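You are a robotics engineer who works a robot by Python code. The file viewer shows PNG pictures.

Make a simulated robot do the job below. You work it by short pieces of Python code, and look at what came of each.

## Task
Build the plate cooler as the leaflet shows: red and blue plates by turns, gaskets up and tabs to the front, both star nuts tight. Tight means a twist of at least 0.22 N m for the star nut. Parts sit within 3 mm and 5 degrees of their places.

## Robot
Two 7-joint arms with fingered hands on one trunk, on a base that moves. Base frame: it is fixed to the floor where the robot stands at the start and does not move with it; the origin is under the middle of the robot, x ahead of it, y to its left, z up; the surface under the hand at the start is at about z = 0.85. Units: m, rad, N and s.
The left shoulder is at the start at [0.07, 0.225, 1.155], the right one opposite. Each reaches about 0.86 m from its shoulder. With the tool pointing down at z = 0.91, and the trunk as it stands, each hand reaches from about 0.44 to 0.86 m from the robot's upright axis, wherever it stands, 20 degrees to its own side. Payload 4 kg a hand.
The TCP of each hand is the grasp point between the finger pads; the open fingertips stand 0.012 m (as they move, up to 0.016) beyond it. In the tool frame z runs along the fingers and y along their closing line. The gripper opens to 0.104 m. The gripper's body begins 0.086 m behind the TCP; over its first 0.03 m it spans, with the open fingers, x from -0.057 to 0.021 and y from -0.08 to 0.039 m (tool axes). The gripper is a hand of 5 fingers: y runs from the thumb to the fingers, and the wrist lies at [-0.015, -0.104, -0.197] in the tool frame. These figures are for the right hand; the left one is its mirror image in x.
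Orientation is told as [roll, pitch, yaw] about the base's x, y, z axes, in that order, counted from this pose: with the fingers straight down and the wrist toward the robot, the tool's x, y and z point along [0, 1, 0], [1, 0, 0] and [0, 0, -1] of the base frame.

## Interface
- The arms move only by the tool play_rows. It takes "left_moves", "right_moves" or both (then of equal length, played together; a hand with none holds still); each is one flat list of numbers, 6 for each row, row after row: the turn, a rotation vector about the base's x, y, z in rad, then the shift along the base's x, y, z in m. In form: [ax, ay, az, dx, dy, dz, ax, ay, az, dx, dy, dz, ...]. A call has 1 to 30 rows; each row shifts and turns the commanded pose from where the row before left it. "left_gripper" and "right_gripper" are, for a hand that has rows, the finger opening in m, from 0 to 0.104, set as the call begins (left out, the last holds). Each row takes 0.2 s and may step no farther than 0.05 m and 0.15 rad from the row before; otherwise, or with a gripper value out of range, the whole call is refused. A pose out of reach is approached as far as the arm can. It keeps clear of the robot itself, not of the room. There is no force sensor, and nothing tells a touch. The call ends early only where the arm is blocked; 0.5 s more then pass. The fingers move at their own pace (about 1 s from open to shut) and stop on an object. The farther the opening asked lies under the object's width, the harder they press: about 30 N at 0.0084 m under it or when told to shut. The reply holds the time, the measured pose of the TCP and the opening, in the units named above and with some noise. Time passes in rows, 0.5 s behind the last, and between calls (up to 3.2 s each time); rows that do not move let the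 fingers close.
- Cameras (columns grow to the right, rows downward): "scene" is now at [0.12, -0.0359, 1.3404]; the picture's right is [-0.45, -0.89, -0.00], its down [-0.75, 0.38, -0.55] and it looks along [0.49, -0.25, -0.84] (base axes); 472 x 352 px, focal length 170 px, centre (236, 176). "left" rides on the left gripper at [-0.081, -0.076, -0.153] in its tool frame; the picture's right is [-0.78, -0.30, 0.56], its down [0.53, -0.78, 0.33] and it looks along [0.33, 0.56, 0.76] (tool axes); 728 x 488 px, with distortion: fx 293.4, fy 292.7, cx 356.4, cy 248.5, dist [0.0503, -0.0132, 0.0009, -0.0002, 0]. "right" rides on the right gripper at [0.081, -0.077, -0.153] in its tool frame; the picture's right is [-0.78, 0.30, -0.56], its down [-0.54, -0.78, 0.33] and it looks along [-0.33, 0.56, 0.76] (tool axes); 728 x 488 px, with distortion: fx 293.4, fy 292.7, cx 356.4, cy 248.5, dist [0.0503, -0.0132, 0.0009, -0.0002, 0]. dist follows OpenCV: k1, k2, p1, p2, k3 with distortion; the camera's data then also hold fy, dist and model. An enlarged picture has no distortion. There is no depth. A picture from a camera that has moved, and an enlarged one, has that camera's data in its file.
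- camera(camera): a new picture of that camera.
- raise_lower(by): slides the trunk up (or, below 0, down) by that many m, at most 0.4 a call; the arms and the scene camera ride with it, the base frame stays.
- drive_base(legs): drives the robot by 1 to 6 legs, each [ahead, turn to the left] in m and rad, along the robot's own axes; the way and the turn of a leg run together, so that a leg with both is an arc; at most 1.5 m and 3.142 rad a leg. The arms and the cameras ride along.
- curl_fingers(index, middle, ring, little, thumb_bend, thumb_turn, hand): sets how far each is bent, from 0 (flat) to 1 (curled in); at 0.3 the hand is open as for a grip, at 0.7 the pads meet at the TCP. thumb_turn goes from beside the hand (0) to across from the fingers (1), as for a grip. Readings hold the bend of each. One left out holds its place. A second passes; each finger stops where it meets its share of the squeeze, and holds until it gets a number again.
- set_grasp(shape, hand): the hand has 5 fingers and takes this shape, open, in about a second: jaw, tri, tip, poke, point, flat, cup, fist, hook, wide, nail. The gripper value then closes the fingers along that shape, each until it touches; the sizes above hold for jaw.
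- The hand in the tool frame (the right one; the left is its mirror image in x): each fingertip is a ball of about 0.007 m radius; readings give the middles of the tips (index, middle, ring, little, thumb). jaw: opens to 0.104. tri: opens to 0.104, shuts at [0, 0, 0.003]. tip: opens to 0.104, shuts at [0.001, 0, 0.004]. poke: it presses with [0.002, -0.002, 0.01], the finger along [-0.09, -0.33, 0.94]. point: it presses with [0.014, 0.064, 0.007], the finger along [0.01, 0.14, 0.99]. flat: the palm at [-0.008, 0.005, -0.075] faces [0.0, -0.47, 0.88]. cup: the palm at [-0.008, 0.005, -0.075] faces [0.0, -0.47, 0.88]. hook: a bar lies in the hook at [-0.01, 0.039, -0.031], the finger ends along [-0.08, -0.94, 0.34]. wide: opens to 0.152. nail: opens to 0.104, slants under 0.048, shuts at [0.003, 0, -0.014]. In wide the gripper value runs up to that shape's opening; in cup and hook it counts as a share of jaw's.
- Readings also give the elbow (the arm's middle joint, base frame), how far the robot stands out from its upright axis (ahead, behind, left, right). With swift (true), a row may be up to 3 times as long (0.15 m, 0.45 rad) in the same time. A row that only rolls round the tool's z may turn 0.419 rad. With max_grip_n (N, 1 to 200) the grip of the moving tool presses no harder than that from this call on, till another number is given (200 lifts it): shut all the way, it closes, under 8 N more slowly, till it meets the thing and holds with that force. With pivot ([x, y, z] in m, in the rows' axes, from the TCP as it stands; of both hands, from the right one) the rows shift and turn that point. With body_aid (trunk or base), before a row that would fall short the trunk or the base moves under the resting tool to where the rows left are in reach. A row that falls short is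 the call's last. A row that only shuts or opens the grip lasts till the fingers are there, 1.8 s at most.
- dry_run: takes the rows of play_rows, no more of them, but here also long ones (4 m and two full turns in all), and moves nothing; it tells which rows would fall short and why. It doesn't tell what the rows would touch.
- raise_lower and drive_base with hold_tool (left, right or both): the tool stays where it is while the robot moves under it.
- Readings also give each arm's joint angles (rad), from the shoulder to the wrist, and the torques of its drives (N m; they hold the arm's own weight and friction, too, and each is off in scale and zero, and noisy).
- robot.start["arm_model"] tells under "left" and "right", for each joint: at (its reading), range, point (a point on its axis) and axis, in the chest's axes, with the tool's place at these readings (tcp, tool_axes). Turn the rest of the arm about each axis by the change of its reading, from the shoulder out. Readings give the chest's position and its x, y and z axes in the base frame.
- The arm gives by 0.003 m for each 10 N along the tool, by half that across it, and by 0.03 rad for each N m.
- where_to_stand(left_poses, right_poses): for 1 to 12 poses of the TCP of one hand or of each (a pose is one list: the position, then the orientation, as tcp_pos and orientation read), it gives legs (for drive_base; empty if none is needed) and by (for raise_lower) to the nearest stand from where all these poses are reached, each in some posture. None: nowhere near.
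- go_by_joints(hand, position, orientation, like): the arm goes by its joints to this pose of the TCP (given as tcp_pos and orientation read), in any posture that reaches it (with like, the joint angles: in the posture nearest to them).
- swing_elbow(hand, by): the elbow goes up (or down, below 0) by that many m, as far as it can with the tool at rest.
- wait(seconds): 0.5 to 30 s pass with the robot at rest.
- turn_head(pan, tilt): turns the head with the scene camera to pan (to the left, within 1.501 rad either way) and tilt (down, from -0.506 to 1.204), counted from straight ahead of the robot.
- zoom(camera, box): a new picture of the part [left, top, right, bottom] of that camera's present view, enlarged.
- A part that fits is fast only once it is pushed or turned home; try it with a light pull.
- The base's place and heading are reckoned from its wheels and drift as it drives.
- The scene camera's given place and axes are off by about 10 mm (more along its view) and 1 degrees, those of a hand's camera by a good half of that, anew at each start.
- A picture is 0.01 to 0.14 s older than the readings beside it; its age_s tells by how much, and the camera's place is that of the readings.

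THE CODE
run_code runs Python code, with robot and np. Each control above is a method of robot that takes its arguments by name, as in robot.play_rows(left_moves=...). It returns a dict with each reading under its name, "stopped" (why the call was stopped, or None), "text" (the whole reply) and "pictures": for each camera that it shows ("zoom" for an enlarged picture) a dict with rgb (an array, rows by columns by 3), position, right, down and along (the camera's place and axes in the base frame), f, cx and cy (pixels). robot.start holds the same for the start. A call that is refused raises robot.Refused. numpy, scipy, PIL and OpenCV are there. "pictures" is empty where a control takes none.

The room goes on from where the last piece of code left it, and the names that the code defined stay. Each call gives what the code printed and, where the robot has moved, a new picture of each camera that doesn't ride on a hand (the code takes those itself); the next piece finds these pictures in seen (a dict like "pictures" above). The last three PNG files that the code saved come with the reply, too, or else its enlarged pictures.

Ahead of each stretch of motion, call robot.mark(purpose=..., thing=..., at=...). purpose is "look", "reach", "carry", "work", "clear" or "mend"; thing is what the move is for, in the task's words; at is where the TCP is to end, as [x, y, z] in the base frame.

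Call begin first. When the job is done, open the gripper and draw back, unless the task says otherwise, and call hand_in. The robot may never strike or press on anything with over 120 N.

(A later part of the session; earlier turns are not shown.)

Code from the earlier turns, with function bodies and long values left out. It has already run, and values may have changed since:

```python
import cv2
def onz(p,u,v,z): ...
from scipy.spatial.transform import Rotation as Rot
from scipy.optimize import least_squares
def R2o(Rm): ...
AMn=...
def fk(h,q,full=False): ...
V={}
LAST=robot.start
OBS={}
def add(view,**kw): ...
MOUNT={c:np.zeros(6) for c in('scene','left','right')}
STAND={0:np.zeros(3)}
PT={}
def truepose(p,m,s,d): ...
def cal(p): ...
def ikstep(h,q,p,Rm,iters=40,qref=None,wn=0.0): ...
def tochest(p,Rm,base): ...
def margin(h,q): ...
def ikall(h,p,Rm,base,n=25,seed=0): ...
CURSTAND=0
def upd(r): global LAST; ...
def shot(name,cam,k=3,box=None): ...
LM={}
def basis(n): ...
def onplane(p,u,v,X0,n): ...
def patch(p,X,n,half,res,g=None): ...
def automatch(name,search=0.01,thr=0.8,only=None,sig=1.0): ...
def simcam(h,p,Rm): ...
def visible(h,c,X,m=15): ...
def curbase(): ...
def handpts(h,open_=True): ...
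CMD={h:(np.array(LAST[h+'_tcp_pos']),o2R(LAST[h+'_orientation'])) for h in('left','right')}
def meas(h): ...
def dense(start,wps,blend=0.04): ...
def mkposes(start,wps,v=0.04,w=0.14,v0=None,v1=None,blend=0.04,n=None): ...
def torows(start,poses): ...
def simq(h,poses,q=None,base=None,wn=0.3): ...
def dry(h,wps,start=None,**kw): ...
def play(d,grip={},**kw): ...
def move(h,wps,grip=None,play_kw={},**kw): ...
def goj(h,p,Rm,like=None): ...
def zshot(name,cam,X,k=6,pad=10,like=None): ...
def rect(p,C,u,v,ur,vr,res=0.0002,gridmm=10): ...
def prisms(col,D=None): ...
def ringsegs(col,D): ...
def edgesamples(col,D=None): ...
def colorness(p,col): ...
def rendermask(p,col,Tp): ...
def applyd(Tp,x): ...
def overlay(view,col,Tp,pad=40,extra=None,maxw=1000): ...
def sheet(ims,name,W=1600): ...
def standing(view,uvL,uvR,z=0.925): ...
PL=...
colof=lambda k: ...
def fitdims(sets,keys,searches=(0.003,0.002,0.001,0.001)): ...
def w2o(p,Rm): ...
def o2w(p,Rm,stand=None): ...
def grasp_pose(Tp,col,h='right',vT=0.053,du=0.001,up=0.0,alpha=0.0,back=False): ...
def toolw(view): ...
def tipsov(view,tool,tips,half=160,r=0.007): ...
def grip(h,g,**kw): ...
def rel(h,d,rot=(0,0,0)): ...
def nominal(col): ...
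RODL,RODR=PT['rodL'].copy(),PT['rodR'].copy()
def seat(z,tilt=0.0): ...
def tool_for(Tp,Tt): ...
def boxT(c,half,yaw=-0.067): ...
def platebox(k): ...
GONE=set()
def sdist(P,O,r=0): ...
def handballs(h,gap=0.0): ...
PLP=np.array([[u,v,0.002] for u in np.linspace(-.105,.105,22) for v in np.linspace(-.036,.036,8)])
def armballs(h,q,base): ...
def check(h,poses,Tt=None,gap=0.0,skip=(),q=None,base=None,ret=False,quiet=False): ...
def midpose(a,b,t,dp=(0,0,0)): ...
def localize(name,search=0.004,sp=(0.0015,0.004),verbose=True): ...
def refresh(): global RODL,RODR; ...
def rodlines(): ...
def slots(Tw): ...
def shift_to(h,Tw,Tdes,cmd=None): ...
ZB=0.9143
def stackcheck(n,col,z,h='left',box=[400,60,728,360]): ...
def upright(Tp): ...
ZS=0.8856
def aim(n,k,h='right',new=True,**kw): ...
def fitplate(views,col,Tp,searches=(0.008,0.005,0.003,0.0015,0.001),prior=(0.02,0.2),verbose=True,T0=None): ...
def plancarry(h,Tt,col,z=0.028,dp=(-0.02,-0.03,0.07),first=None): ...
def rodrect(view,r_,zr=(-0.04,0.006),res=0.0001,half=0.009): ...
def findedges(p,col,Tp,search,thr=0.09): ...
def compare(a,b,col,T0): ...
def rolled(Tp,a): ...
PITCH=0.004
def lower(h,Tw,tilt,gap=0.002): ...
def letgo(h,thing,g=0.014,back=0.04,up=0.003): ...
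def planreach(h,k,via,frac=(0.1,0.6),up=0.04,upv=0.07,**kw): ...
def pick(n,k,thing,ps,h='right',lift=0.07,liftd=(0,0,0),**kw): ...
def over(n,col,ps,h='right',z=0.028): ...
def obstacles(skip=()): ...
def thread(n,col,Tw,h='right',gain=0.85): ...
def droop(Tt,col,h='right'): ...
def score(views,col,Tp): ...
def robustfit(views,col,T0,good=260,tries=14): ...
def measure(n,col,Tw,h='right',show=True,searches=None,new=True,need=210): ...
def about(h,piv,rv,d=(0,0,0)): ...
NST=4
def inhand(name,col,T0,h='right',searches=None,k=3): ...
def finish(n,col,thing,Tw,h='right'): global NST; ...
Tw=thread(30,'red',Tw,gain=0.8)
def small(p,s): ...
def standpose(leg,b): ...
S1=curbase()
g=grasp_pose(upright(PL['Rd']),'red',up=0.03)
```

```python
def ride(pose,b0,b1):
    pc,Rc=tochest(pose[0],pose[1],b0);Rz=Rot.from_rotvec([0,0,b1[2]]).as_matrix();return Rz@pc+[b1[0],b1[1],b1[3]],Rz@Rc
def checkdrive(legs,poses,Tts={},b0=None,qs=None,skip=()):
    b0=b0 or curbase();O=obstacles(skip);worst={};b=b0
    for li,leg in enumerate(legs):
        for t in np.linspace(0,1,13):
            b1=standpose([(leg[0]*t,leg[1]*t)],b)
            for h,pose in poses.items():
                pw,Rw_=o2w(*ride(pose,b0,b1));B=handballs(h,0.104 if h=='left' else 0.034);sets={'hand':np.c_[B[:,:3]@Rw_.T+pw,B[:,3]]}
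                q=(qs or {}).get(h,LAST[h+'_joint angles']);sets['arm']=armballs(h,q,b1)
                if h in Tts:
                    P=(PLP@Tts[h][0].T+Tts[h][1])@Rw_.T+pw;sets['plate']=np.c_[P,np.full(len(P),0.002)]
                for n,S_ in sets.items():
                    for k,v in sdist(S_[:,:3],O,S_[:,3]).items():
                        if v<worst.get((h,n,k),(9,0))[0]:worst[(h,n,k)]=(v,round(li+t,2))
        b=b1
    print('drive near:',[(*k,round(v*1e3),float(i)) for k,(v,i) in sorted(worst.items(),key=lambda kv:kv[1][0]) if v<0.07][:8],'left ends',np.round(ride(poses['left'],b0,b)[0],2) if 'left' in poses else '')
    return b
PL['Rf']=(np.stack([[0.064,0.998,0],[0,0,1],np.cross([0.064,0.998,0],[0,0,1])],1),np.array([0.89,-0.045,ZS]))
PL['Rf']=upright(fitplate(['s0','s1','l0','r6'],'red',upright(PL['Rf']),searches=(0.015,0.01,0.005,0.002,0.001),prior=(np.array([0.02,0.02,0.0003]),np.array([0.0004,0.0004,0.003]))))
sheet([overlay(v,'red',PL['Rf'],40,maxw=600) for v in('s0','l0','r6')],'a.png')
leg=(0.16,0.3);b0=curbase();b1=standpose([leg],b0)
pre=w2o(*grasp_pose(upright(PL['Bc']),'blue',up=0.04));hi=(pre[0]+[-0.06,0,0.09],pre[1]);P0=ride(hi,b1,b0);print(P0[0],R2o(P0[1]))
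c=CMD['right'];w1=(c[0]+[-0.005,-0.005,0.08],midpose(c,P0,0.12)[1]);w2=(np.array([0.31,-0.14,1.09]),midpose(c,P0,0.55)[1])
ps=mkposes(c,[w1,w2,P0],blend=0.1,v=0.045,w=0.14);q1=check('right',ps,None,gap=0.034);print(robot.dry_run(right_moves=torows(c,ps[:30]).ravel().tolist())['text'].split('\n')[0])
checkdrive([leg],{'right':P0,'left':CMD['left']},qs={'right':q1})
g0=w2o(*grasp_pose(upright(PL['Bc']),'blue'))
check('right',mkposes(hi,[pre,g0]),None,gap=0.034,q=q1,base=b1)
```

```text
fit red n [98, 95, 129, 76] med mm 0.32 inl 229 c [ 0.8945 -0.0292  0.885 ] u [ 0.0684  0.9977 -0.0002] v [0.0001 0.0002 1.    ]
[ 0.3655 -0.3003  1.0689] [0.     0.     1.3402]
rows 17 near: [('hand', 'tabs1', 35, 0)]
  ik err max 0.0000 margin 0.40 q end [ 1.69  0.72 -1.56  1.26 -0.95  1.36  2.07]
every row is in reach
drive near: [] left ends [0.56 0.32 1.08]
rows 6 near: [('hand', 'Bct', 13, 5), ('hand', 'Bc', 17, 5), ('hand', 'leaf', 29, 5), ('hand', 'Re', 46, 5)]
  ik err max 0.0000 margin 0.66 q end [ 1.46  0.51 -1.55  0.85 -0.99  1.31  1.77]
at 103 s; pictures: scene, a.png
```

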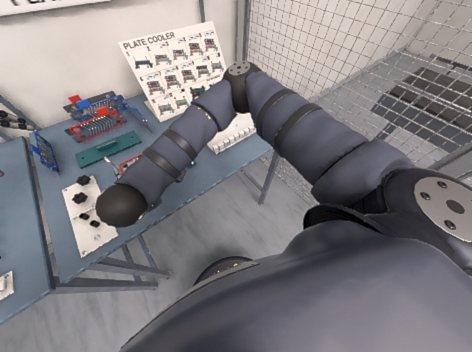

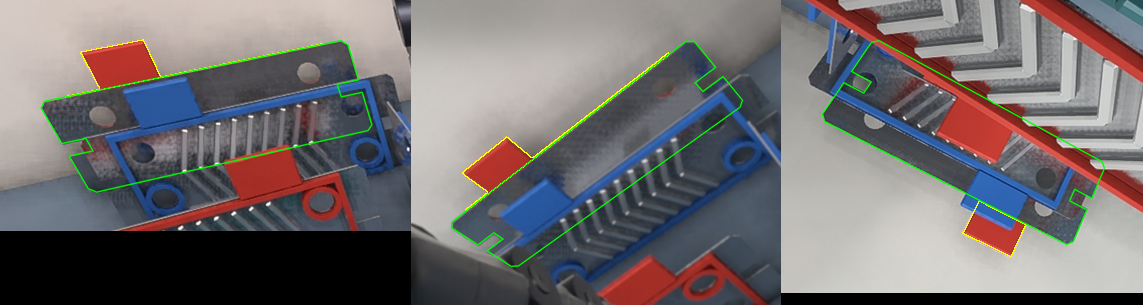

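```python
def curbase():
    c=LAST['chest position'];a=np.array(LAST['chest axes']);return (c[0],c[1],float(np.arctan2(a[0,1]-a[1,0],a[0,0]+a[1,1])),c[2])
def drive(legs,**kw):
    global CURSTAND
    b0=curbase();r=upd(robot.drive_base(legs=[[float(a),float(b)] for a,b in legs],**kw));b1=curbase();n=max(STAND)+1;STAND[n]=STAND[CURSTAND].copy();CURSTAND=n
    for h in CMD:
        if kw.get('hold_tool') not in(h,'both'):CMD[h]=ride(CMD[h],(*b0[:3],0),(*b1[:3],0))
        print(h,'cmd-meas',np.round((CMD[h][0]-meas(h)[0])*1e3,1),end=' ')
    print('base',r['robot x, y, heading'],np.round(b1,4));return r
def relocate(views,search=0.015):
    for s in(search,0.003):
        for v in views:automatch(v,s)
        D=[]
        for v in views:
            ks=[k[1] for k in OBS if k[0]==v and k[1] in PT]
            if ks:D.append((v,np.array([PT[k] for k in ks]),np.array([OBS[(v,k)] for k in ks])))
        s0_=STAND[CURSTAND].copy();npri=6*len(D)+3
        def res(x):
            r=[];pr=[]
            for i,(v,X,uv) in enumerate(D):
                p=V[v];d=x[3+6*i:9+6*i];Rc,t=truepose(p,MOUNT[p['cam']],x[:3],d);C=(X-t)@Rc
                r.append(((C[:,:2]/C[:,2:]*p['f']+[p['cx'],p['cy']]-uv[:,:2])/(0.6*uv[:,2:])).ravel());pr+=[d[:3]/0.0008,d[3:]/0.002]
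            return np.concatenate(r+pr+[(x[:3]-s0_)/0.02])
        def rho(z):
            r=np.array([np.log1p(z),1/(1+z),-1/(1+z)**2]);r[0,-npri:]=z[-npri:];r[1,-npri:]=1;r[2,-npri:]=0;return r
        x0=np.concatenate([s0_,np.zeros(6*len(D))]);o=least_squares(res,x0,loss='soft_l1',x_scale=1e-3);o=least_squares(res,o.x,loss=rho,x_scale=1e-3)
        STAND[CURSTAND]=o.x[:3].copy()
        for i,(v,_,_) in enumerate(D):V[v]['d']=o.x[3+6*i:9+6*i].copy()
    print('stand',STAND[CURSTAND]*1e3,[(v,len(X)) for v,X,_ in D],'med %.2f'%(np.median(np.abs(o.fun[:-npri]))*0.6))
def leafshot(name,cam,k=4):
    X=np.array([PT[k_] for k_ in('lBL','lTL','lTR','lBR')]);return zshot(name,cam,X,k=k,pad=4)
robot.mark(purpose='reach',thing='blue plate 3',at=g0[0].tolist())
play({'right':ps},{'right':0.034})
drive([leg])
leafshot('s32','scene');shot('r32','right',3,[0,0,480,488]);relocate(['s32','r32'])
sheet([small(V['r32'],0.6)],'a.png')
```

```text
right rows 17 p [ 0.3631 -0.3007  1.0695] err [-2.4 -0.4  0.6] [ 0.003  0.004 -0.001] gap 0.0361 q [1.401, 0.663, -1.031, 1.272, -1.283, 1.588, 2.187]
["right joints allow a turn about the tool's z of: [0.698, -1.047]"]
left cmd-meas [ 0.2  3.4 -1.5] right cmd-meas [ 1.6  1.  -1.6] base [0.0015, 0.0039, 0.052] [-0.0028  0.0047  0.0534  1.196 ]
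stand [ 2.4587 -1.073  -6.7046] [('s32', 52), ('r32', 5)] med 0.04
at 109 s; pictures: scene, a.png
```

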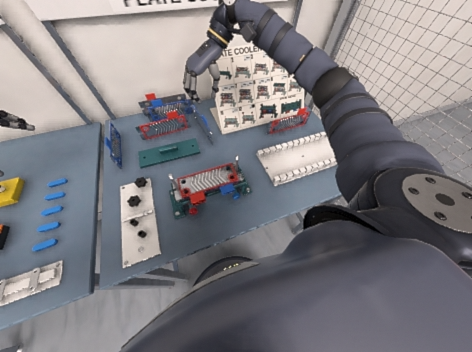

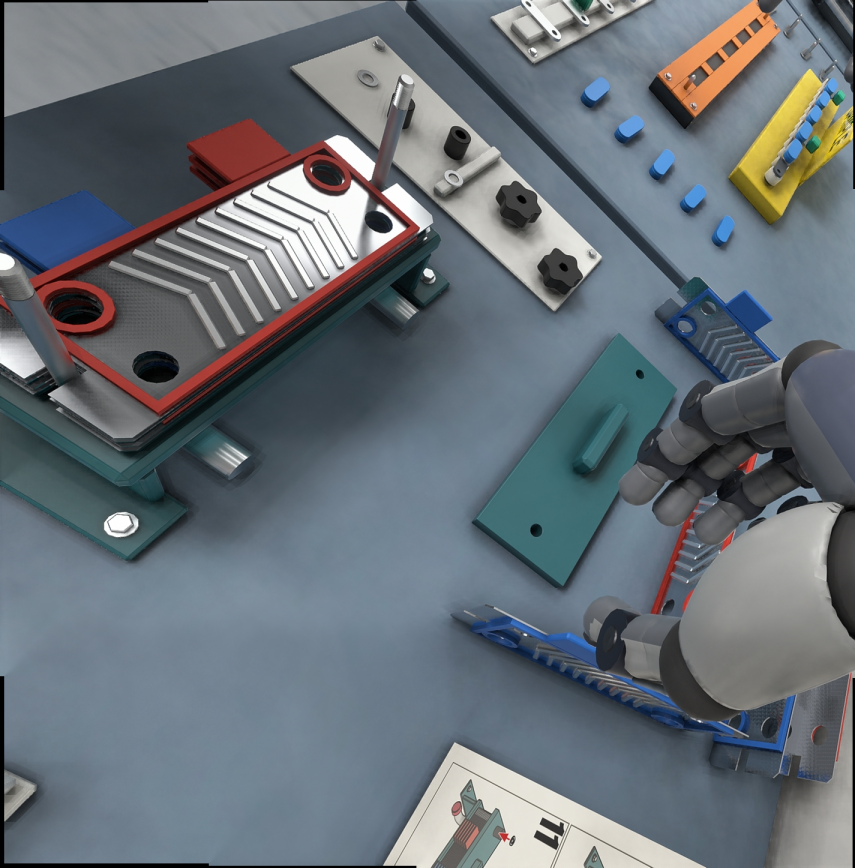

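```python
pre=w2o(*grasp_pose(upright(PL['Bc']),'blue',up=0.04))
ps=mkposes(CMD['right'],[(pre[0]+[0,0,0.025],pre[1]),pre],blend=0.05);check('right',ps,None,gap=0.034)
Tt=pick(33,'Bc','blue plate 3',ps,lift=0.06,liftd=(-0.01,0,0))
c=CMD['right'];back=(c[0]+[-0.12,-0.03,0.12],c[1])
ps=mkposes(c,[back],v=0.045);q1=check('right',ps,Tt)
checkdrive([(-0.16,-0.3)],{'right':back,'left':CMD['left']},{'right':Tt},qs={'right':q1})
```

```text
rows 5 near: [('hand', 'Bct', 27, 4), ('hand', 'leaf', 48, 4), ('hand', 'Bc', 49, 4)]
  ik err max 0.0000 margin 0.46 q end [ 1.43  0.51 -1.32  0.86 -1.17  1.44  1.86]
right rows 5 p [ 0.6517 -0.1445  0.9807] err [-1.8 -1.5  1.8] [ 0.001  0.002 -0.003] gap 0.0361 q [1.344, 0.494, -1.087, 0.887, -1.351, 1.522, 1.897]
["right joints allow a turn about the tool's z of: [0.873, -0.349]"]
fit blue n [109] med mm 0.11 inl 93 c [ 0.6998 -0.1423  0.8863] u [ 0.9974  0.0715 -0.0002] v [0.0002 0.0001 1.    ]
map diff [1.0156 1.0053 0.3545] to go (tool) [-2.8367  1.0574 41.0621] rot [ 0.0393 -0.0141  0.2728] tool-cmd [-1.724  -0.2972  1.4182]
right rows 3 p [ 0.6558 -0.1436  0.9403] err [-0.4 -1.9  2.5] [ 0.001  0.002 -0.005] gap 0.0361 q [1.29, 0.471, -1.1, 0.836, -1.361, 1.473, 1.834]
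["right joints allow a turn about the tool's z of: [0.873, -0.349]"]
right rows 1 p [ 0.6557 -0.144   0.9404] err [-0.5 -2.3  2.6] [ 0.001  0.002 -0.005] gap 0.0027 q [1.29, 0.471, -1.1, 0.838, -1.361, 1.473, 1.834]
["right joints allow a turn about the tool's z of: [0.873, -0.349]"]
tips [[0.0058, 0.0049, 0.0034], [-0.0117, 0.0056, 0.0047], [-0.0275, 0.0024, -0.0004], [-0.0427, 0.0062, -0.0118], [0.0003, -0.0126, 0.0031]] bend [0.7, 0.7, 0.71, 0.71, 0.66, 1.0]
right rows 3 p [ 0.6451 -0.1446  1.    ] err [-1.1 -2.9  2.2] [ 0.001  0.004 -0.005] gap 0.0014 q [1.365, 0.518, -1.084, 0.942, -1.339, 1.539, 1.946]
["right joints allow a turn about the tool's z of: [0.873, -0.524]"]
[[0.0067, 0.0051, 0.0031], [-0.0092, 0.006, 0.0045], [-0.0279, 0.002, -0.0001], [-0.0432, 0.0029, -0.0123], [0.0009, -0.0071, 0.0009]]
inliers 150 TCP in plate [-43.6049  51.6576   0.7533] rot [ 6.91  5.99 -1.09]
rows 6 near: [('plate', 'leaf', 48, 3), ('plate', 'Re', 49, 0)]
  ik err max 0.0000 margin 0.49 q end [ 1.66  0.9  -1.33  1.54 -1.01  1.48  2.25]
drive near: [('right', 'plate', 'rodR', 64, 0.17), ('right', 'plate', 'leaf', 65, 0.0)] left ends [0.46 0.16 1.08]
at 115 s; pictures: scene, a.png
```

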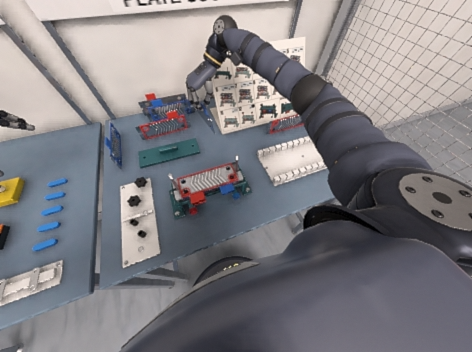

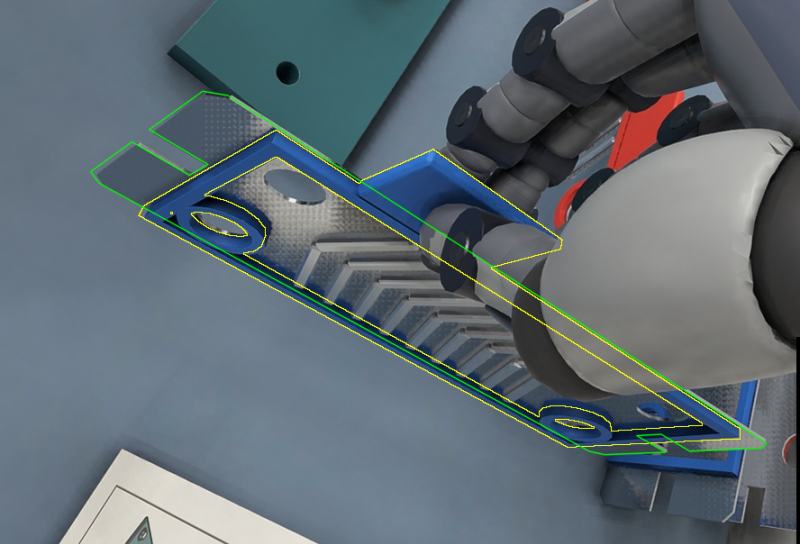

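```python
play({'right':ps})
drive([(-0.16,-0.3)])
add('r32',bLR=(429/0.6,273/0.6,2),bRR=(121/0.6,523/0.6,2),tr1=(593/0.6,253/0.6,2),tr2=(379/0.6,42/0.6,2),nut1=(563/0.6,266/0.6,2),nut2=(521/0.6,199/0.6,2))
PT['bLR']=onz(cal(V['l2']),779,979,PT['bLF'][2])
for k in('bLF','bLR'):LM[k]=('l2',np.array([0,0,1.]),0.008)
shot('l34','left',3,[280,20,728,360]);leafshot('s34','scene');relocate(['l34','s34']);localize('l34')
sheet([rodrect('l34',RODR),rodrect('l34',RODL)],'a.png')
ps,Td=plancarry('right',Tt,'blue',dp=(-0.02,-0.01,0.05))
```

```text
right rows 6 p [ 0.5258 -0.1729  1.1172] err [-0.4 -1.2 -0.6] [ 0.001  0.004 -0.005] gap 0.001 q [1.428, 0.841, -0.977, 1.545, -1.18, 1.63, 2.339]
["right joints allow a turn about the tool's z of: [0.524, -5.411]"]
left cmd-meas [-0.5  2.2 -0.4] right cmd-meas [-0.2  2.   0. ] base [-0.1576, 0.0248, -0.253] [-0.1558  0.0233 -0.254   1.197 ]
stand [-3.0863 -2.6943 -4.5703] [('l34', 73), ('s34', 60)] med 0.04
l34 marks 73 near ['cvHR', 'bLF', 'bLR'] med px 0.06 d [-0.4 -0.4 -0.9  0.   0.6  0. ]
rows 20 near: [('plate', 'rodL', 27, 19), ('plate', 'rodR', 30, 19)]
  ik err max 0.0000 margin 0.28 q end [ 1.72  0.38 -1.88  2.22 -2.53  1.37  1.78]
every row is in reach
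at 119 s; pictures: scene, a.png
```

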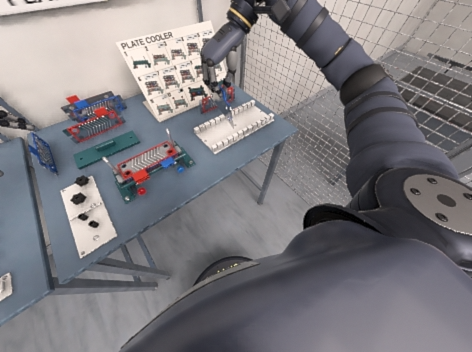

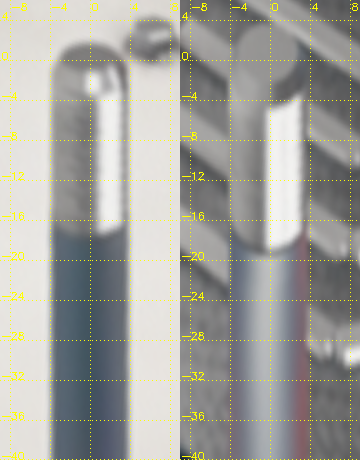

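```python
RODL=RODL+[0.0003,0,0.0003];RODR=RODR+[0.0001,0,0.0002]
def slotd(Tw):
    S0=seat(0)[0];return [S0.T@(Tw[1]+Tw[0]@[uu,0,0]-r_) for uu,r_ in((0.094,RODL),(-0.094,RODR))]
def thread(n,col,Tw,h='right',gain=0.85,thing='plate'):
    def tgt(z):
        D=seat(z);D=(D[0],D[1]+(1-gain)*(Tw[1]-D[1])*[1,1,0]);return shift_to(h,Tw,D)
    move(h,[tgt(RODL[2]+0.003),tgt(RODL[2]-0.014)],v=0.006,v0=0.004,v1=0.006,blend=0.002)
    T_=measure(n,col,seat(RODL[2]-0.014),h)
    for i in range(3):
        dL,dR_=slotd(T_);stuck=[d[2]>-0.003 for d in(dL,dR_)]
        if not any(stuck):return T_
        assert not all(stuck),'both ends rest on the tips'
        d,piv,sg=(dL,RODR,-1) if stuck[0] else (dR_,RODL,1)
        print('  end rests on its tip; swing',d)
        a=about(h,piv,[0,0,sg*0.75*d[1]/0.188],-seat(0)[0][:,0]*0.7*(dL[0]+dR_[0])/2+[0,0,-0.002])
        play({h:[a,a]})
        T_=measure('%s%s'%(n,'cde'[i]),col,T_,h)
    dL,dR_=slotd(T_);assert max(dL[2],dR_[2])<-0.003
    return T_
Tw=over(35,'blue',ps)
```

```text
right rows 20 p [ 0.3426 -0.1049  1.0359] err [-0.2 -1.  -0.4] [ 0.005 -0.002 -0.002] gap 0.0006 q [1.518, 0.426, -1.677, 2.227, -2.576, 1.491, 1.6]
["right joints allow a turn about the tool's z of: [3.316, -1.571]"]
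r35 marks 34 near ['cvHR'] med px 0.16 d [-1.3 -0.6  0.2  1.3 -3.4  1.5]
l35 marks 73 near ['cvHR', 'bLF', 'bLR'] med px 0.06 d [-2.   0.6  0.9 -0.5  0.1  1. ]
inliers 341 L du 5.51 dv 6.95 dz 33.7 | R du 6.41 dv -5.95 dz 18.1 | tilt deg 6.1
TCP in plate [-47.1624  53.5681   0.6175] rot [-3.8   0.63  4.54]
right rows 4 p [ 0.3393 -0.1081  1.0152] err [-0.2 -2.4  0.2] [ 0.008 -0.    -0.006] gap 0.0008 q [1.459, 0.342, -1.787, 2.203, -2.78, 1.635, 1.688]
["right joints allow a turn about the tool's z of: [0.349, -1.222]"]
r35b marks 48 near ['cvHR'] med px 0.14 d [-1.4  0.2 -0.4  0.9 -1.3 -0.1]
l35b marks 73 near ['cvHR', 'bLF', 'bLR'] med px 0.06 d [-2.   0.6  1.  -0.4  0.2  1. ]
inliers 313 L du -1.01 dv 0.88 dz -3.7 | R du -1.00 dv 0.42 dz 4.1 | tilt deg 4.4
TCP in plate [-46.3752  53.3146  -0.3527] rot [-8.1   0.09  1.94]
at 125 s; pictures: scene, a.png
```

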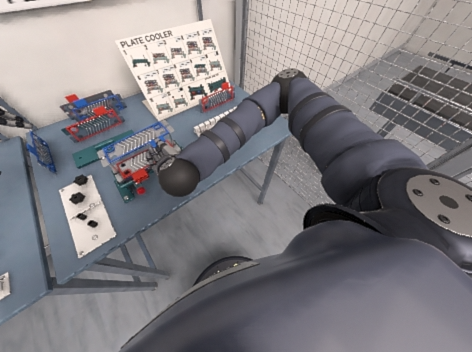

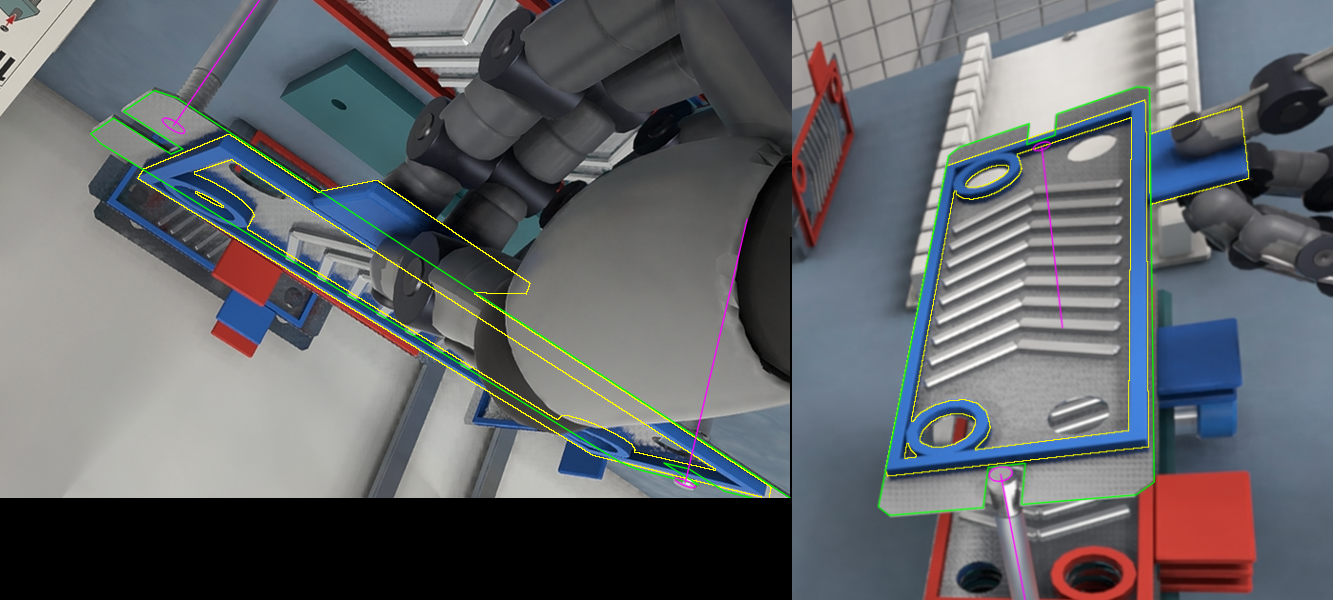

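```python
dL,dR_=slotd(Tw);d=-seat(0)[0]@np.array([dR_[0]*0.9,(dR_[1]+dL[1])/2*0.8,0])
a=about('right',RODR,[0,0,0],d+[0,0,-0.001]);b=about('right',RODR,[0,0,0],d+[0,0,-0.016])
move('right',[a,b],v=0.006,v0=0.003,v1=0.006,blend=0.002)
Tw=measure(36,'blue',(Tw[0],Tw[1]+d+[0,0,-0.016]))
print(LAST['right_fingertips'])
```

```text
right rows 3 p [ 0.3407 -0.1065  0.9991] err [ 0.6 -1.7  0.1] [ 0.008 -0.    -0.006] gap 0.0008 q [1.431, 0.339, -1.813, 2.185, -2.82, 1.621, 1.7]
["right joints allow a turn about the tool's z of: [0.349, -1.222]"]
r36 marks 43 near ['cvHR'] med px 0.13 d [-1.   1.2 -0.3  2.8 -0.6 -0.4]
l36 marks 73 near ['cvHR', 'bLF', 'bLR'] med px 0.06 d [-2.   0.6  0.8 -0.3  0.1  1. ]
inliers 270 L du -1.11 dv -0.08 dz -19.7 | R du -0.99 dv -0.31 dz -9.7 | tilt deg 3.7
TCP in plate [-45.8195  53.5077  -0.4195] rot [-7.42  0.22  1.27]
[[0.0045, 0.004, 0.0031], [-0.0118, 0.0043, 0.0025], [-0.0279, 0.002, -0.0001], [-0.0432, 0.0029, -0.0123], [-0.0013, -0.009, 0.0021]]
at 126 s; pictures: scene, a.png
```

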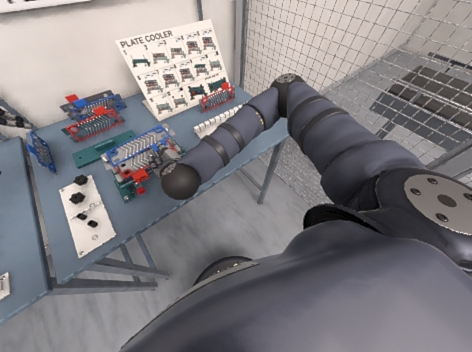

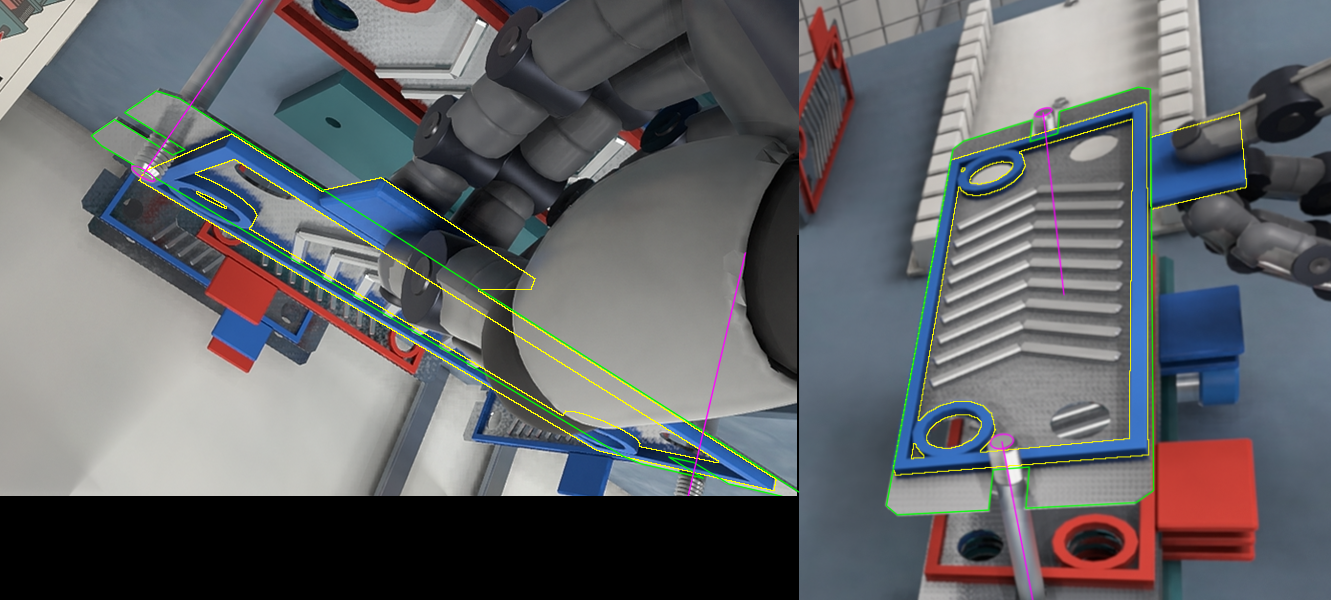

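```python
def lower(h,Tw,tilt0=13,gap=0.004):
    for tl_ in np.arange(tilt0,18.1,1.0):
        tilt=np.radians(tl_);z=ZB+NST*PITCH+gap+0.036*np.sin(tilt)
        a=shift_to(h,Tw,seat((Tw[1][2]+z)/2,(tilt+np.arcsin(Tw[0][2,1]))*0.5));b=shift_to(h,Tw,seat(z,tilt))
        ps=mkposes(CMD[h],[a,b],v=0.016,w=0.06,v0=0.008,v1=0.004);w_,_=check(h,ps,None,gap=0.012,ret=True,quiet=True)
        m=min(v[0] for v in w_.values())
        if m>=0.005:break
    print('tilt',tl_,'clear',m,robot.dry_run(**{h+'_moves':torows(CMD[h],ps).ravel().tolist()})['text'].split('\n')[0]);play({h:ps});return seat(z,tilt)
def rotpose(a,b,t,axis_sign=None):
    rv=Rot.from_matrix(b[1]@a[1].T).as_rotvec()
    if axis_sign is not None and rv@axis_sign<0:
        n=np.linalg.norm(rv);rv=rv/n*(n-2*np.pi)
    return Rot.from_rotvec(t*rv).as_matrix()@a[1]
finish(37,'blue','blue plate 3',Tw)
b0=curbase();c=CMD['right'];fl=c[1]@[0,0.6,0.8]
for leg in[(0.14,0.0),(0.16,0.0),(0.16,-0.1)]:
  for al in(0,0.15,0.25,-0.15):
    b1=standpose([leg],b0);g0=w2o(*grasp_pose(upright(PL['Rd']),'red',alpha=al));hi=(g0[0]+[-0.02,0,0.11],g0[1]);P0=ride(hi,b1,b0)
    for sg in(1,-1):
        wps=[(c[0]+[-0.005,-0.005,0.07],rotpose(c,P0,0.1,sg*fl)),(np.array([0.32,-0.24,1.08]),rotpose(c,P0,0.5,sg*fl)),P0]
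        ps=mkposes(c,wps,blend=0.1,v=0.045,w=0.14);qs=simq('right',ps);qg=simq('right',mkposes(hi,[g0]),qs[-1][0],b1)
        if max(e for _,e in qs+qg)<1e-3:print(leg,al,sg,'m %.2f'%min(margin('right',q) for q,_ in qs+qg),np.round(qs[-1][0],2),np.round(qg[-1][0],2),'wrist dy',(g0[1]@[0,0,-0.2])[1])
```

```text
tilt 15.0 clear 0.005209565383654885 every row is in reach
right rows 5 p [ 0.34   -0.1061  0.9606] err [-1.6 -2.1 -1. ] [ 0.007 -0.003 -0.001] gap 0.0008 q [1.396, 0.36, -1.766, 2.122, -2.644, 1.51, 1.663]
["right joints allow a turn about the tool's z of: [3.491, -1.571]"]
right rows 1 p [ 0.3397 -0.1056  0.9611] err [-1.9 -1.6 -0.5] [ 0.006 -0.002 -0.004] gap 0.012 q [1.396, 0.358, -1.765, 2.121, -2.641, 1.511, 1.662]
["right joints allow a turn about the tool's z of: [3.491, -1.571]"]
tips [[0.0046, 0.01, 0.0037], [-0.0111, 0.0081, 0.0016], [-0.0283, 0.0065, -0.0003], [-0.0428, 0.008, -0.0122], [-0.0008, -0.014, 0.0027]] bend [0.69, 0.71, 0.7, 0.7, 0.65, 1.0]
right rows 3 p [ 0.2989 -0.1038  0.961 ] err [-2.8 -2.2 -0.6] [ 0.005 -0.002 -0.003] gap 0.0116 q [1.368, 0.361, -1.78, 2.243, -2.677, 1.62, 1.723]
["right joints allow a turn about the tool's z of: [0.524, -1.396]"]
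l37 marks 17 near ['bLF', 'bLR'] med px 0.11 d [-1.1  0.4  0.7 -0.  -1.1  1.7]
fit blue n [279] med mm 0.08 inl 237 c [ 0.393  -0.0651  0.9352] u [ 0.0647  0.9979 -0.0033] v [-0.9979  0.0647  0.0016]
L du 2.90 dv 1.00 dz -72.9 | R du 2.74 dv 0.89 dz -72.6 | tilt deg 0.1
z over base mm 20.89933130109667
(0.14, 0.0) 0 1 m 0.01 [ 1.01  0.55 -0.17  1.3  -2.46  1.63  2.99] [ 0.86  0.5  -0.19  1.2  -2.49  1.38  2.94] wrist dy 0.0
(0.14, 0.0) 0 -1 m 0.01 [ 1.64  0.97 -1.53  1.3  -1.66  1.04 -2.98] [ 1.47  0.9  -1.59  1.2  -1.68  0.82 -2.99] wrist dy 0.0
(0.14, 0.0) 0.15 1 m 0.01 [ 1.03  0.54 -0.12  1.21 -2.36  1.63  3.  ] [ 0.89  0.52 -0.16  1.1  -2.35  1.38  2.92] wrist dy -0.029834086336202333
(0.14, 0.0) 0.25 1 m 0.00 [ 1.04  0.55 -0.09  1.15 -2.29  1.63  3.  ] [ 0.91  0.53 -0.16  1.02 -2.25  1.37  2.91] wrist dy -0.049392152847076785
(0.14, 0.0) -0.15 1 m 0.01 [ 1.    0.55 -0.23  1.38 -2.56  1.62  2.99] [ 0.83  0.49 -0.23  1.28 -2.62  1.38  2.96] wrist dy 0.029834086336202333
(0.14, 0.0) -0.15 -1 m 0.11 [ 1.73  0.96 -1.65  1.38 -1.79  1.04 -2.89] [ 1.57  0.88 -1.76  1.28 -1.85  0.8  -2.83] wrist dy 0.029834086336202333
(0.16, 0.0) 0 1 m 0.00 [ 0.95  0.54 -0.11  1.4  -2.47  1.69  3.  ] [ 0.78  0.49 -0.11  1.31 -2.52  1.44  2.94] wrist dy 0.0
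(0.16, 0.0) 0 -1 m 0.07 [ 1.65  1.03 -1.53  1.4  -1.68  1.05 -2.93] [ 1.47  0.96 -1.6   1.31 -1.72  0.81 -2.93] wrist dy 0.0
(0.16, 0.0) 0.15 1 m 0.00 [ 0.96  0.53 -0.03  1.32 -2.39  1.7   3.  ] [ 0.81  0.5  -0.07  1.22 -2.39  1.44  2.93] wrist dy -0.029834086336202333
(0.16, 0.0) 0.25 1 m 0.00 [ 0.97  0.52  0.01  1.26 -2.34  1.71  3.  ] [ 0.83  0.52 -0.05  1.15 -2.3   1.44  2.92] wrist dy -0.049392152847076785
(0.16, 0.0) -0.15 1 m 0.00 [ 0.94  0.55 -0.18  1.48 -2.56  1.67  3.  ] [ 0.76  0.49 -0.16  1.39 -2.64  1.43  2.95] wrist dy 0.029834086336202333
(0.16, 0.0) -0.15 -1 m 0.14 [ 1.73  1.01 -1.65  1.48 -1.81  1.05 -2.85] [ 1.57  0.94 -1.76  1.39 -1.9   0.81 -2.77] wrist dy 0.029834086336202333
(0.16, -0.1) 0 1 m 0.00 [ 1.04  0.42 -0.22  1.31 -2.5   1.64  3.  ] [ 0.89  0.4  -0.26  1.21 -2.52  1.39  2.95] wrist dy 0.0
(0.16, -0.1) 0 -1 m 0.05 [ 1.66  0.85 -1.55  1.31 -1.66  1.03 -2.94] [ 1.49  0.78 -1.62  1.21 -1.7   0.81 -2.95] wrist dy 0.0
(0.16, -0.1) 0.15 1 m 0.00 [ 1.05  0.41 -0.14  1.23 -2.41  1.65  3.  ] [ 0.91  0.41 -0.22  1.11 -2.39  1.39  2.94] wrist dy -0.029834086336202333
(0.16, -0.1) 0.25 1 m 0.00 [ 1.06  0.41 -0.1   1.17 -2.36  1.65  3.  ] [ 0.93  0.42 -0.2   1.04 -2.3   1.38  2.92] wrist dy -0.049392152847076785
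(0.16, -0.1) -0.15 1 m 0.00 [ 1.03  0.42 -0.29  1.38 -2.59  1.63  3.  ] [ 0.87  0.39 -0.31  1.28 -2.64  1.38  2.97] wrist dy 0.029834086336202333
(0.16, -0.1) -0.15 -1 m 0.13 [ 1.74  0.83 -1.67  1.38 -1.78  1.02 -2.85] [ 1.59  0.76 -1.79  1.28 -1.86  0.79 -2.79] wrist dy 0.029834086336202333
at 129 s; pictures: scene, b.png
```

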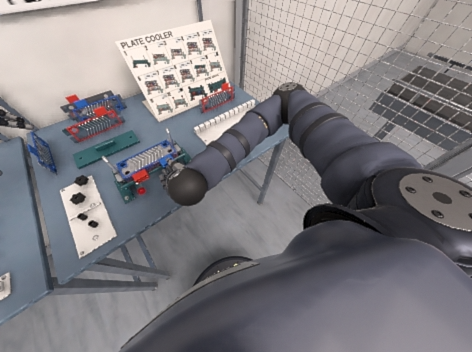

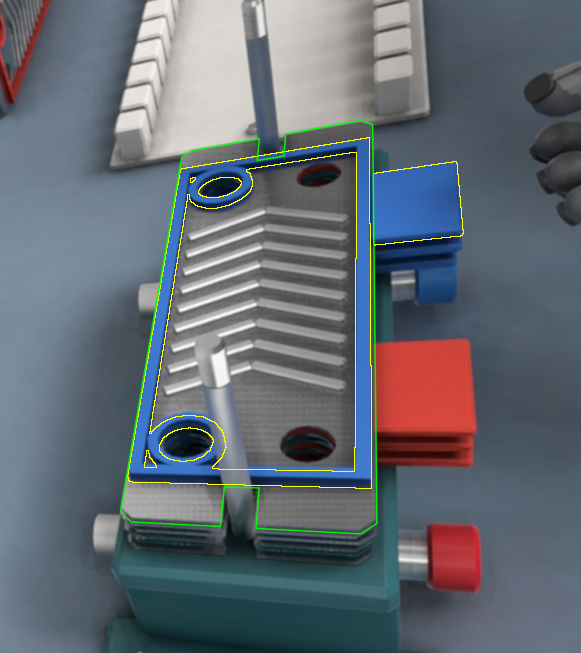

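```python
def plantrip(k,leg,sg=None,hi_d=(-0.02,0,0.11),via=(0.32,-0.24,1.08),**kw):
    b0=curbase();c=CMD['right'];fl=c[1]@[0,0.6,0.8];legs=leg if isinstance(leg,list) else [leg];b1=standpose(legs,b0)
    g0=w2o(*grasp_pose(upright(PL[k]),colof(k),**kw));hi=(g0[0]+hi_d,g0[1]);P0=ride(hi,b1,b0);ax=None if sg is None else sg*fl
    wps=[(c[0]+[-0.005,-0.005,0.07],rotpose(c,P0,0.1,ax)),(np.array(via),rotpose(c,P0,0.5,ax)),P0]
    ps=mkposes(c,wps,blend=0.1,v=0.045,w=0.145);q1=check('right',ps,None,gap=0.034)
    sub=ps if len(ps)<=30 else ps[1::2]+[ps[-1]]
    print('P0',P0[0],robot.dry_run(right_moves=torows(c,sub).ravel().tolist())['text'].split('\n')[0])
    checkdrive(legs,{'right':P0,'left':CMD['left']},qs={'right':q1})
    check('right',mkposes(hi,[(g0[0]+[0,0,0.05],g0[1]),g0]),None,gap=0.034,q=q1,base=b1)
    return ps,g0
leg=(0.16,0.0)
ps,g0=plantrip('Rd',leg,-1,alpha=-0.15,via=(0.31,-0.27,1.07))
```

```text
rows 25 near: [('hand', 'tabs-1', 28, 0)]
  ik err max 0.0000 margin 0.13 q end [ 1.72  1.01 -1.64  1.48 -1.82  1.06 -2.85]
P0 [ 0.3805 -0.4955  1.0487] every row is in reach
drive near: [] left ends [0.62 0.12 1.08]
rows 5 near: [('hand', 'Rdt', 13, 4), ('hand', 'Rd', 17, 4)]
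  ik err max 0.0000 margin 0.17 q end [ 1.57  0.94 -1.76  1.39 -1.9   0.81 -2.77]
at 129 s; pictures: scene
```

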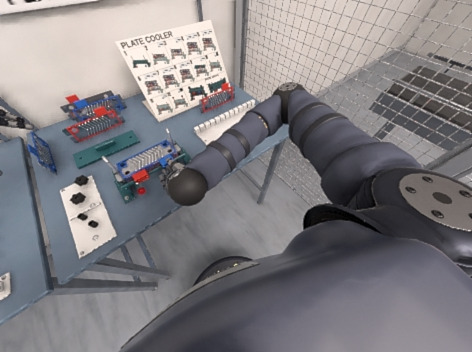

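```python
def gotrip(n,k,thing,ps,g0,leg,**kw):
    robot.mark(purpose='reach',thing=thing,at=g0[0].tolist())
    play({'right':ps},{'right':0.034})
    drive(leg if isinstance(leg,list) else [leg])
    leafshot('s%s'%n,'scene');shot('r%s'%n,'right',3,[0,0,480,488]);relocate(['s%s'%n,'r%s'%n])
    sheet([small(V['r%s'%n],0.55)],'b.png')
    pre=w2o(*grasp_pose(upright(PL[k]),colof(k),up=0.04,**kw));g=w2o(*grasp_pose(upright(PL[k]),colof(k),**kw))
    ps=mkposes(CMD['right'],[(pre[0]+[0,0,0.025],pre[1]),pre],blend=0.05);check('right',ps+[g],None,gap=0.034)
    print(robot.dry_run(right_moves=torows(CMD['right'],ps+[g]).ravel().tolist())['text'].split('\n')[0]);return ps
ps=gotrip(38,'Rd','red plate 4',ps,g0,leg,alpha=-0.15)
```

```text
right rows 25 p [ 0.3796 -0.498   1.047 ] err [-0.9 -2.5 -1.7] [ 0.002 -0.006 -0.005] gap 0.0353 q [1.991, 0.979, -2.035, 1.48, -1.672, 0.897, -2.808]
["right joints allow a turn about the tool's z of: [2.443, 0.0]"]
left cmd-meas [ 0.7  1.  -0.7] right cmd-meas [1.4 2.1 3.3] base [0.0015, -0.0152, -0.262] [ 0.0038 -0.0194 -0.2567  1.1946]
stand [-1.2814 -2.4914 -7.7523] [('s38', 69), ('r38', 42)] med 0.04
rows 5 near: [('hand', 'Rdt', 13, 4), ('hand', 'Rd', 17, 4)]
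  ik err max 0.0000 margin 0.20 q end [ 1.62  0.95 -1.83  1.42 -1.9   0.79 -2.74]
every row is in reach
at 137 s; pictures: scene, b.png
```

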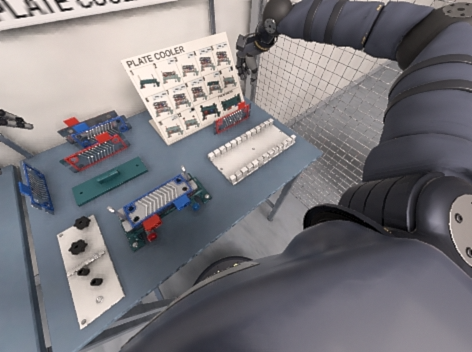

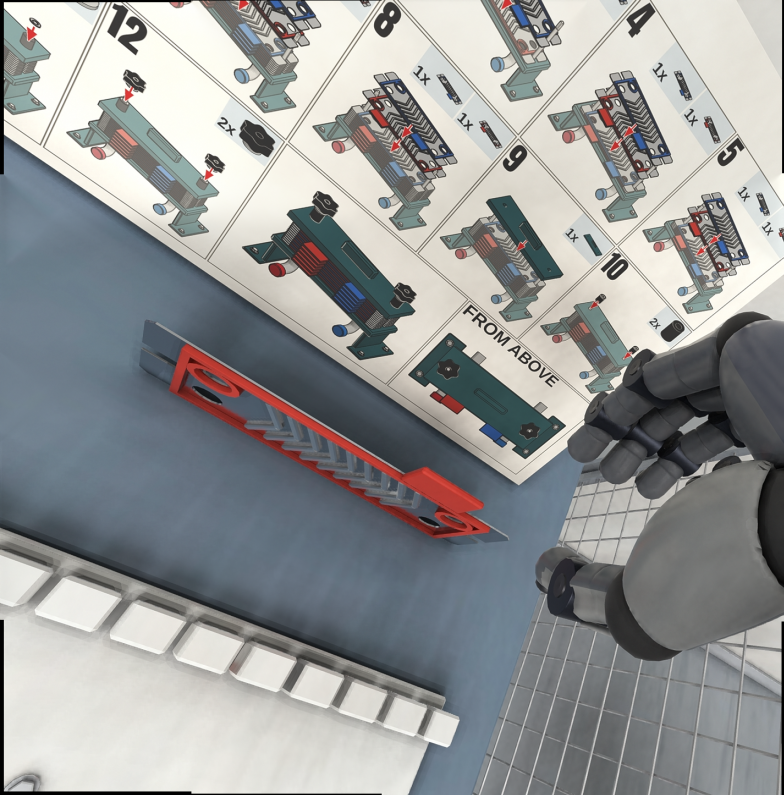

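```python
def pick(n,k,thing,ps,h='right',lift=0.07,liftd=(0,0,0),**kw):
    col=colof(k)
    play({h:ps},{h:0.034})
    g=aim(n,k,h,**kw);d=g[0]-CMD[h][0]
    assert np.linalg.norm(d[:2])<0.008 and -0.047<d[2]<-0.033,d
    move(h,[(g[0]+[0,0,0.02],g[1]),g],v=0.02,blend=0.01)
    grip(h,0.0);GONE.add(k)
    robot.mark(purpose='carry',thing=thing,at=[0.342,-0.019,0.94+NST*PITCH] if col=='red' else [0.339,-0.11,0.94+NST*PITCH])
    move(h,[rel(h,np.array([0,0,lift])+liftd)],v=0.035,v0=0.008,v1=0.025)
    print(LAST[h+'_fingertips'])
    nm='%s%sb'%(h[0],n);Tp=upright(PL[k]);gp=grasp_pose(Tp,col,h,**kw)
    Tt,Tw=inhand(nm,col,(gp[1].T@Tp[0],gp[1].T@(Tp[1]-gp[0])),h)
    sheet([overlay(nm,col,Tw,100,maxw=800)],'a.png');return Tt
Tt=pick(39,'Rd','red plate 4',ps,lift=0.10,liftd=(-0.01,0,0),alpha=-0.15)
checkdrive([(-0.16,0)],{'right':CMD['right'],'left':CMD['left']},{'right':Tt})
```

```text
right rows 4 p [ 0.5525 -0.5357  0.9786] err [-2.8 -1.5 -0.1] [ 0.001 -0.    -0.003] gap 0.0353 q [1.845, 0.927, -2.053, 1.428, -1.749, 0.766, -2.751]
["right joints allow a turn about the tool's z of: [2.269, 0.0]"]
fit red n [223] med mm 0.05 inl 221 c [ 0.5548 -0.495   0.8858] u [-0.0643 -0.9979 -0.0006] v [ 0.     -0.0006  1.    ]
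map diff [-0.0443  0.2036  0.2762] to go (tool) [ 6.7659  1.5714 37.731 ] rot [-0.0698  0.0071  0.1984] tool-cmd [-1.6825 -0.7863 -1.4068]
right rows 3 p [ 0.5529 -0.5343  0.9386] err [-4.  -1.1 -1.8] [ 0.001  0.002 -0.003] gap 0.0353 q [1.772, 0.911, -2.063, 1.41, -1.806, 0.696, -2.702]
["right joints allow a turn about the tool's z of: [2.269, 0.0]"]
right rows 1 p [ 0.5529 -0.5343  0.9386] err [-4.  -1.1 -1.8] [ 0.001 -0.    -0.003] gap 0.0 q [1.772, 0.911, -2.063, 1.412, -1.808, 0.696, -2.702]
["right joints allow a turn about the tool's z of: [2.269, 0.0]"]
tips [[0.0069, 0.0067, 0.0043], [-0.0104, 0.008, 0.0037], [-0.0278, 0.0006, -0.0001], [-0.0423, 0.0031, -0.0116], [0.0004, -0.0047, 0.0006]] bend [0.69, 0.7, 0.71, 0.71, 0.69, 1.0]
right rows 4 p [ 0.5449 -0.533   1.0377] err [-2.   0.2 -2.7] [-0.001  0.    -0.003] gap 0.0 q [1.943, 0.956, -2.002, 1.468, -1.7, 0.894, -2.794]
["right joints allow a turn about the tool's z of: [2.443, 0.0]"]
[[0.0069, 0.0067, 0.0043], [-0.0123, 0.0073, 0.0039], [-0.0278, 0.0006, -0.0001], [-0.0423, 0.0031, -0.0116], [0.0004, -0.0047, 0.0006]]
inliers 193 TCP in plate [46.1226 53.8033  4.0594] rot [11.03  6.2   3.74]
drive near: [('right', 'plate', 'rack', 59, 0.58)] left ends [0.48 0.16 1.08]
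at 143 s; pictures: scene, a.png
```

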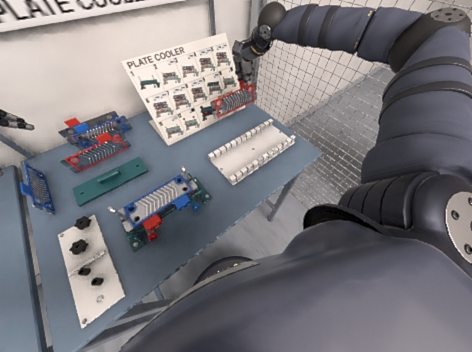

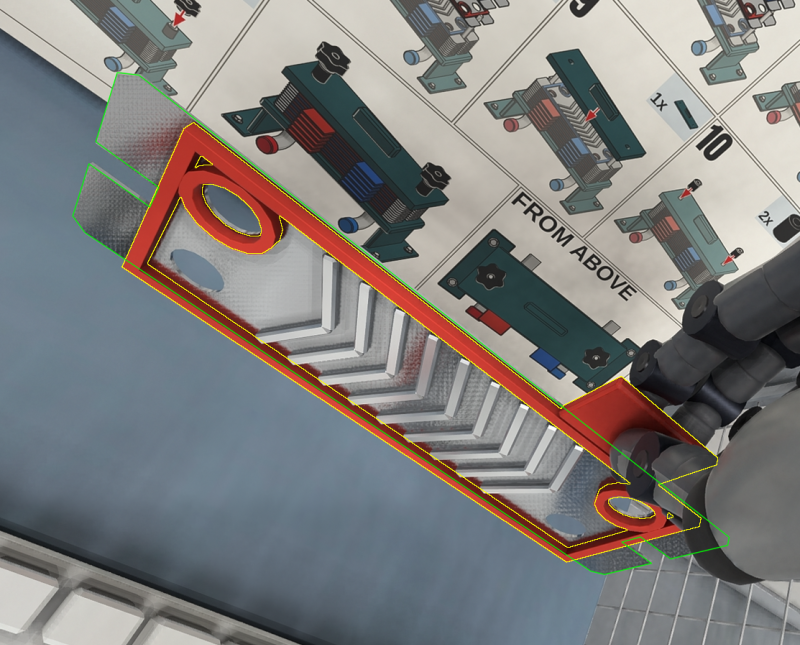

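```python
def home(n,legs):
    drive(legs)
    shot('l%s'%n,'left',3,[280,20,728,360]);leafshot('s%s'%n,'scene');relocate(['l%s'%n,'s%s'%n]);localize('l%s'%n)
    sheet([rodrect('l%s'%n,RODR),rodrect('l%s'%n,RODL)],'a.png')
def plancarry(h,Tt,col,z=0.03,via=None,sg=None,fr=0.55,first=None):
    Td=droop(Tt,col,h);tgt=w2o(*tool_for(seat(RODL[2]+z),Td));c=CMD[h];ax=None if sg is None else sg*(c[1]@[0,0.6,0.8])
    wps=([(np.array(first[0]),rotpose(c,tgt,first[1],ax))] if first else [])+[(np.array(via),rotpose(c,tgt,fr,ax)),(tgt[0]+[0,0,0.025],tgt[1]),tgt]
    ps=mkposes(c,wps,blend=0.1,w=0.135,v=0.04);check(h,ps,Tt)
    sub=ps if len(ps)<=30 else ps[1::2]+[ps[-1]]
    print(robot.dry_run(**{h+'_moves':torows(c,sub).ravel().tolist()})['text'].split('\n')[0]);return ps
home(40,[(-0.16,0)])
ps=plancarry('right',Tt,'red',via=(0.33,-0.3,1.17),sg=1,fr=0.6)
```

```text
left cmd-meas [1.8 2.3 0.2] right cmd-meas [0.4 1.2 4.6] base [-0.1567, 0.0243, -0.256] [-0.1501  0.0221 -0.2591  1.195 ]
stand [-1.1303 -1.784  -7.1532] [('l40', 73), ('s40', 70)] med 0.04
l40 marks 73 near ['cvHR', 'bLF', 'bLR'] med px 0.06 d [-0.6 -0.2 -0.6  0.7  0.2 -1.1]
rows 26 near: [('plate', 'rodL', 28, 25), ('plate', 'rodR', 35, 25)]
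  ik err max 0.0000 margin 0.27 q end [ 1.81  0.05 -1.83  2.03 -2.23  1.43  1.75]
every row is in reach
at 144 s; pictures: scene, a.png
```

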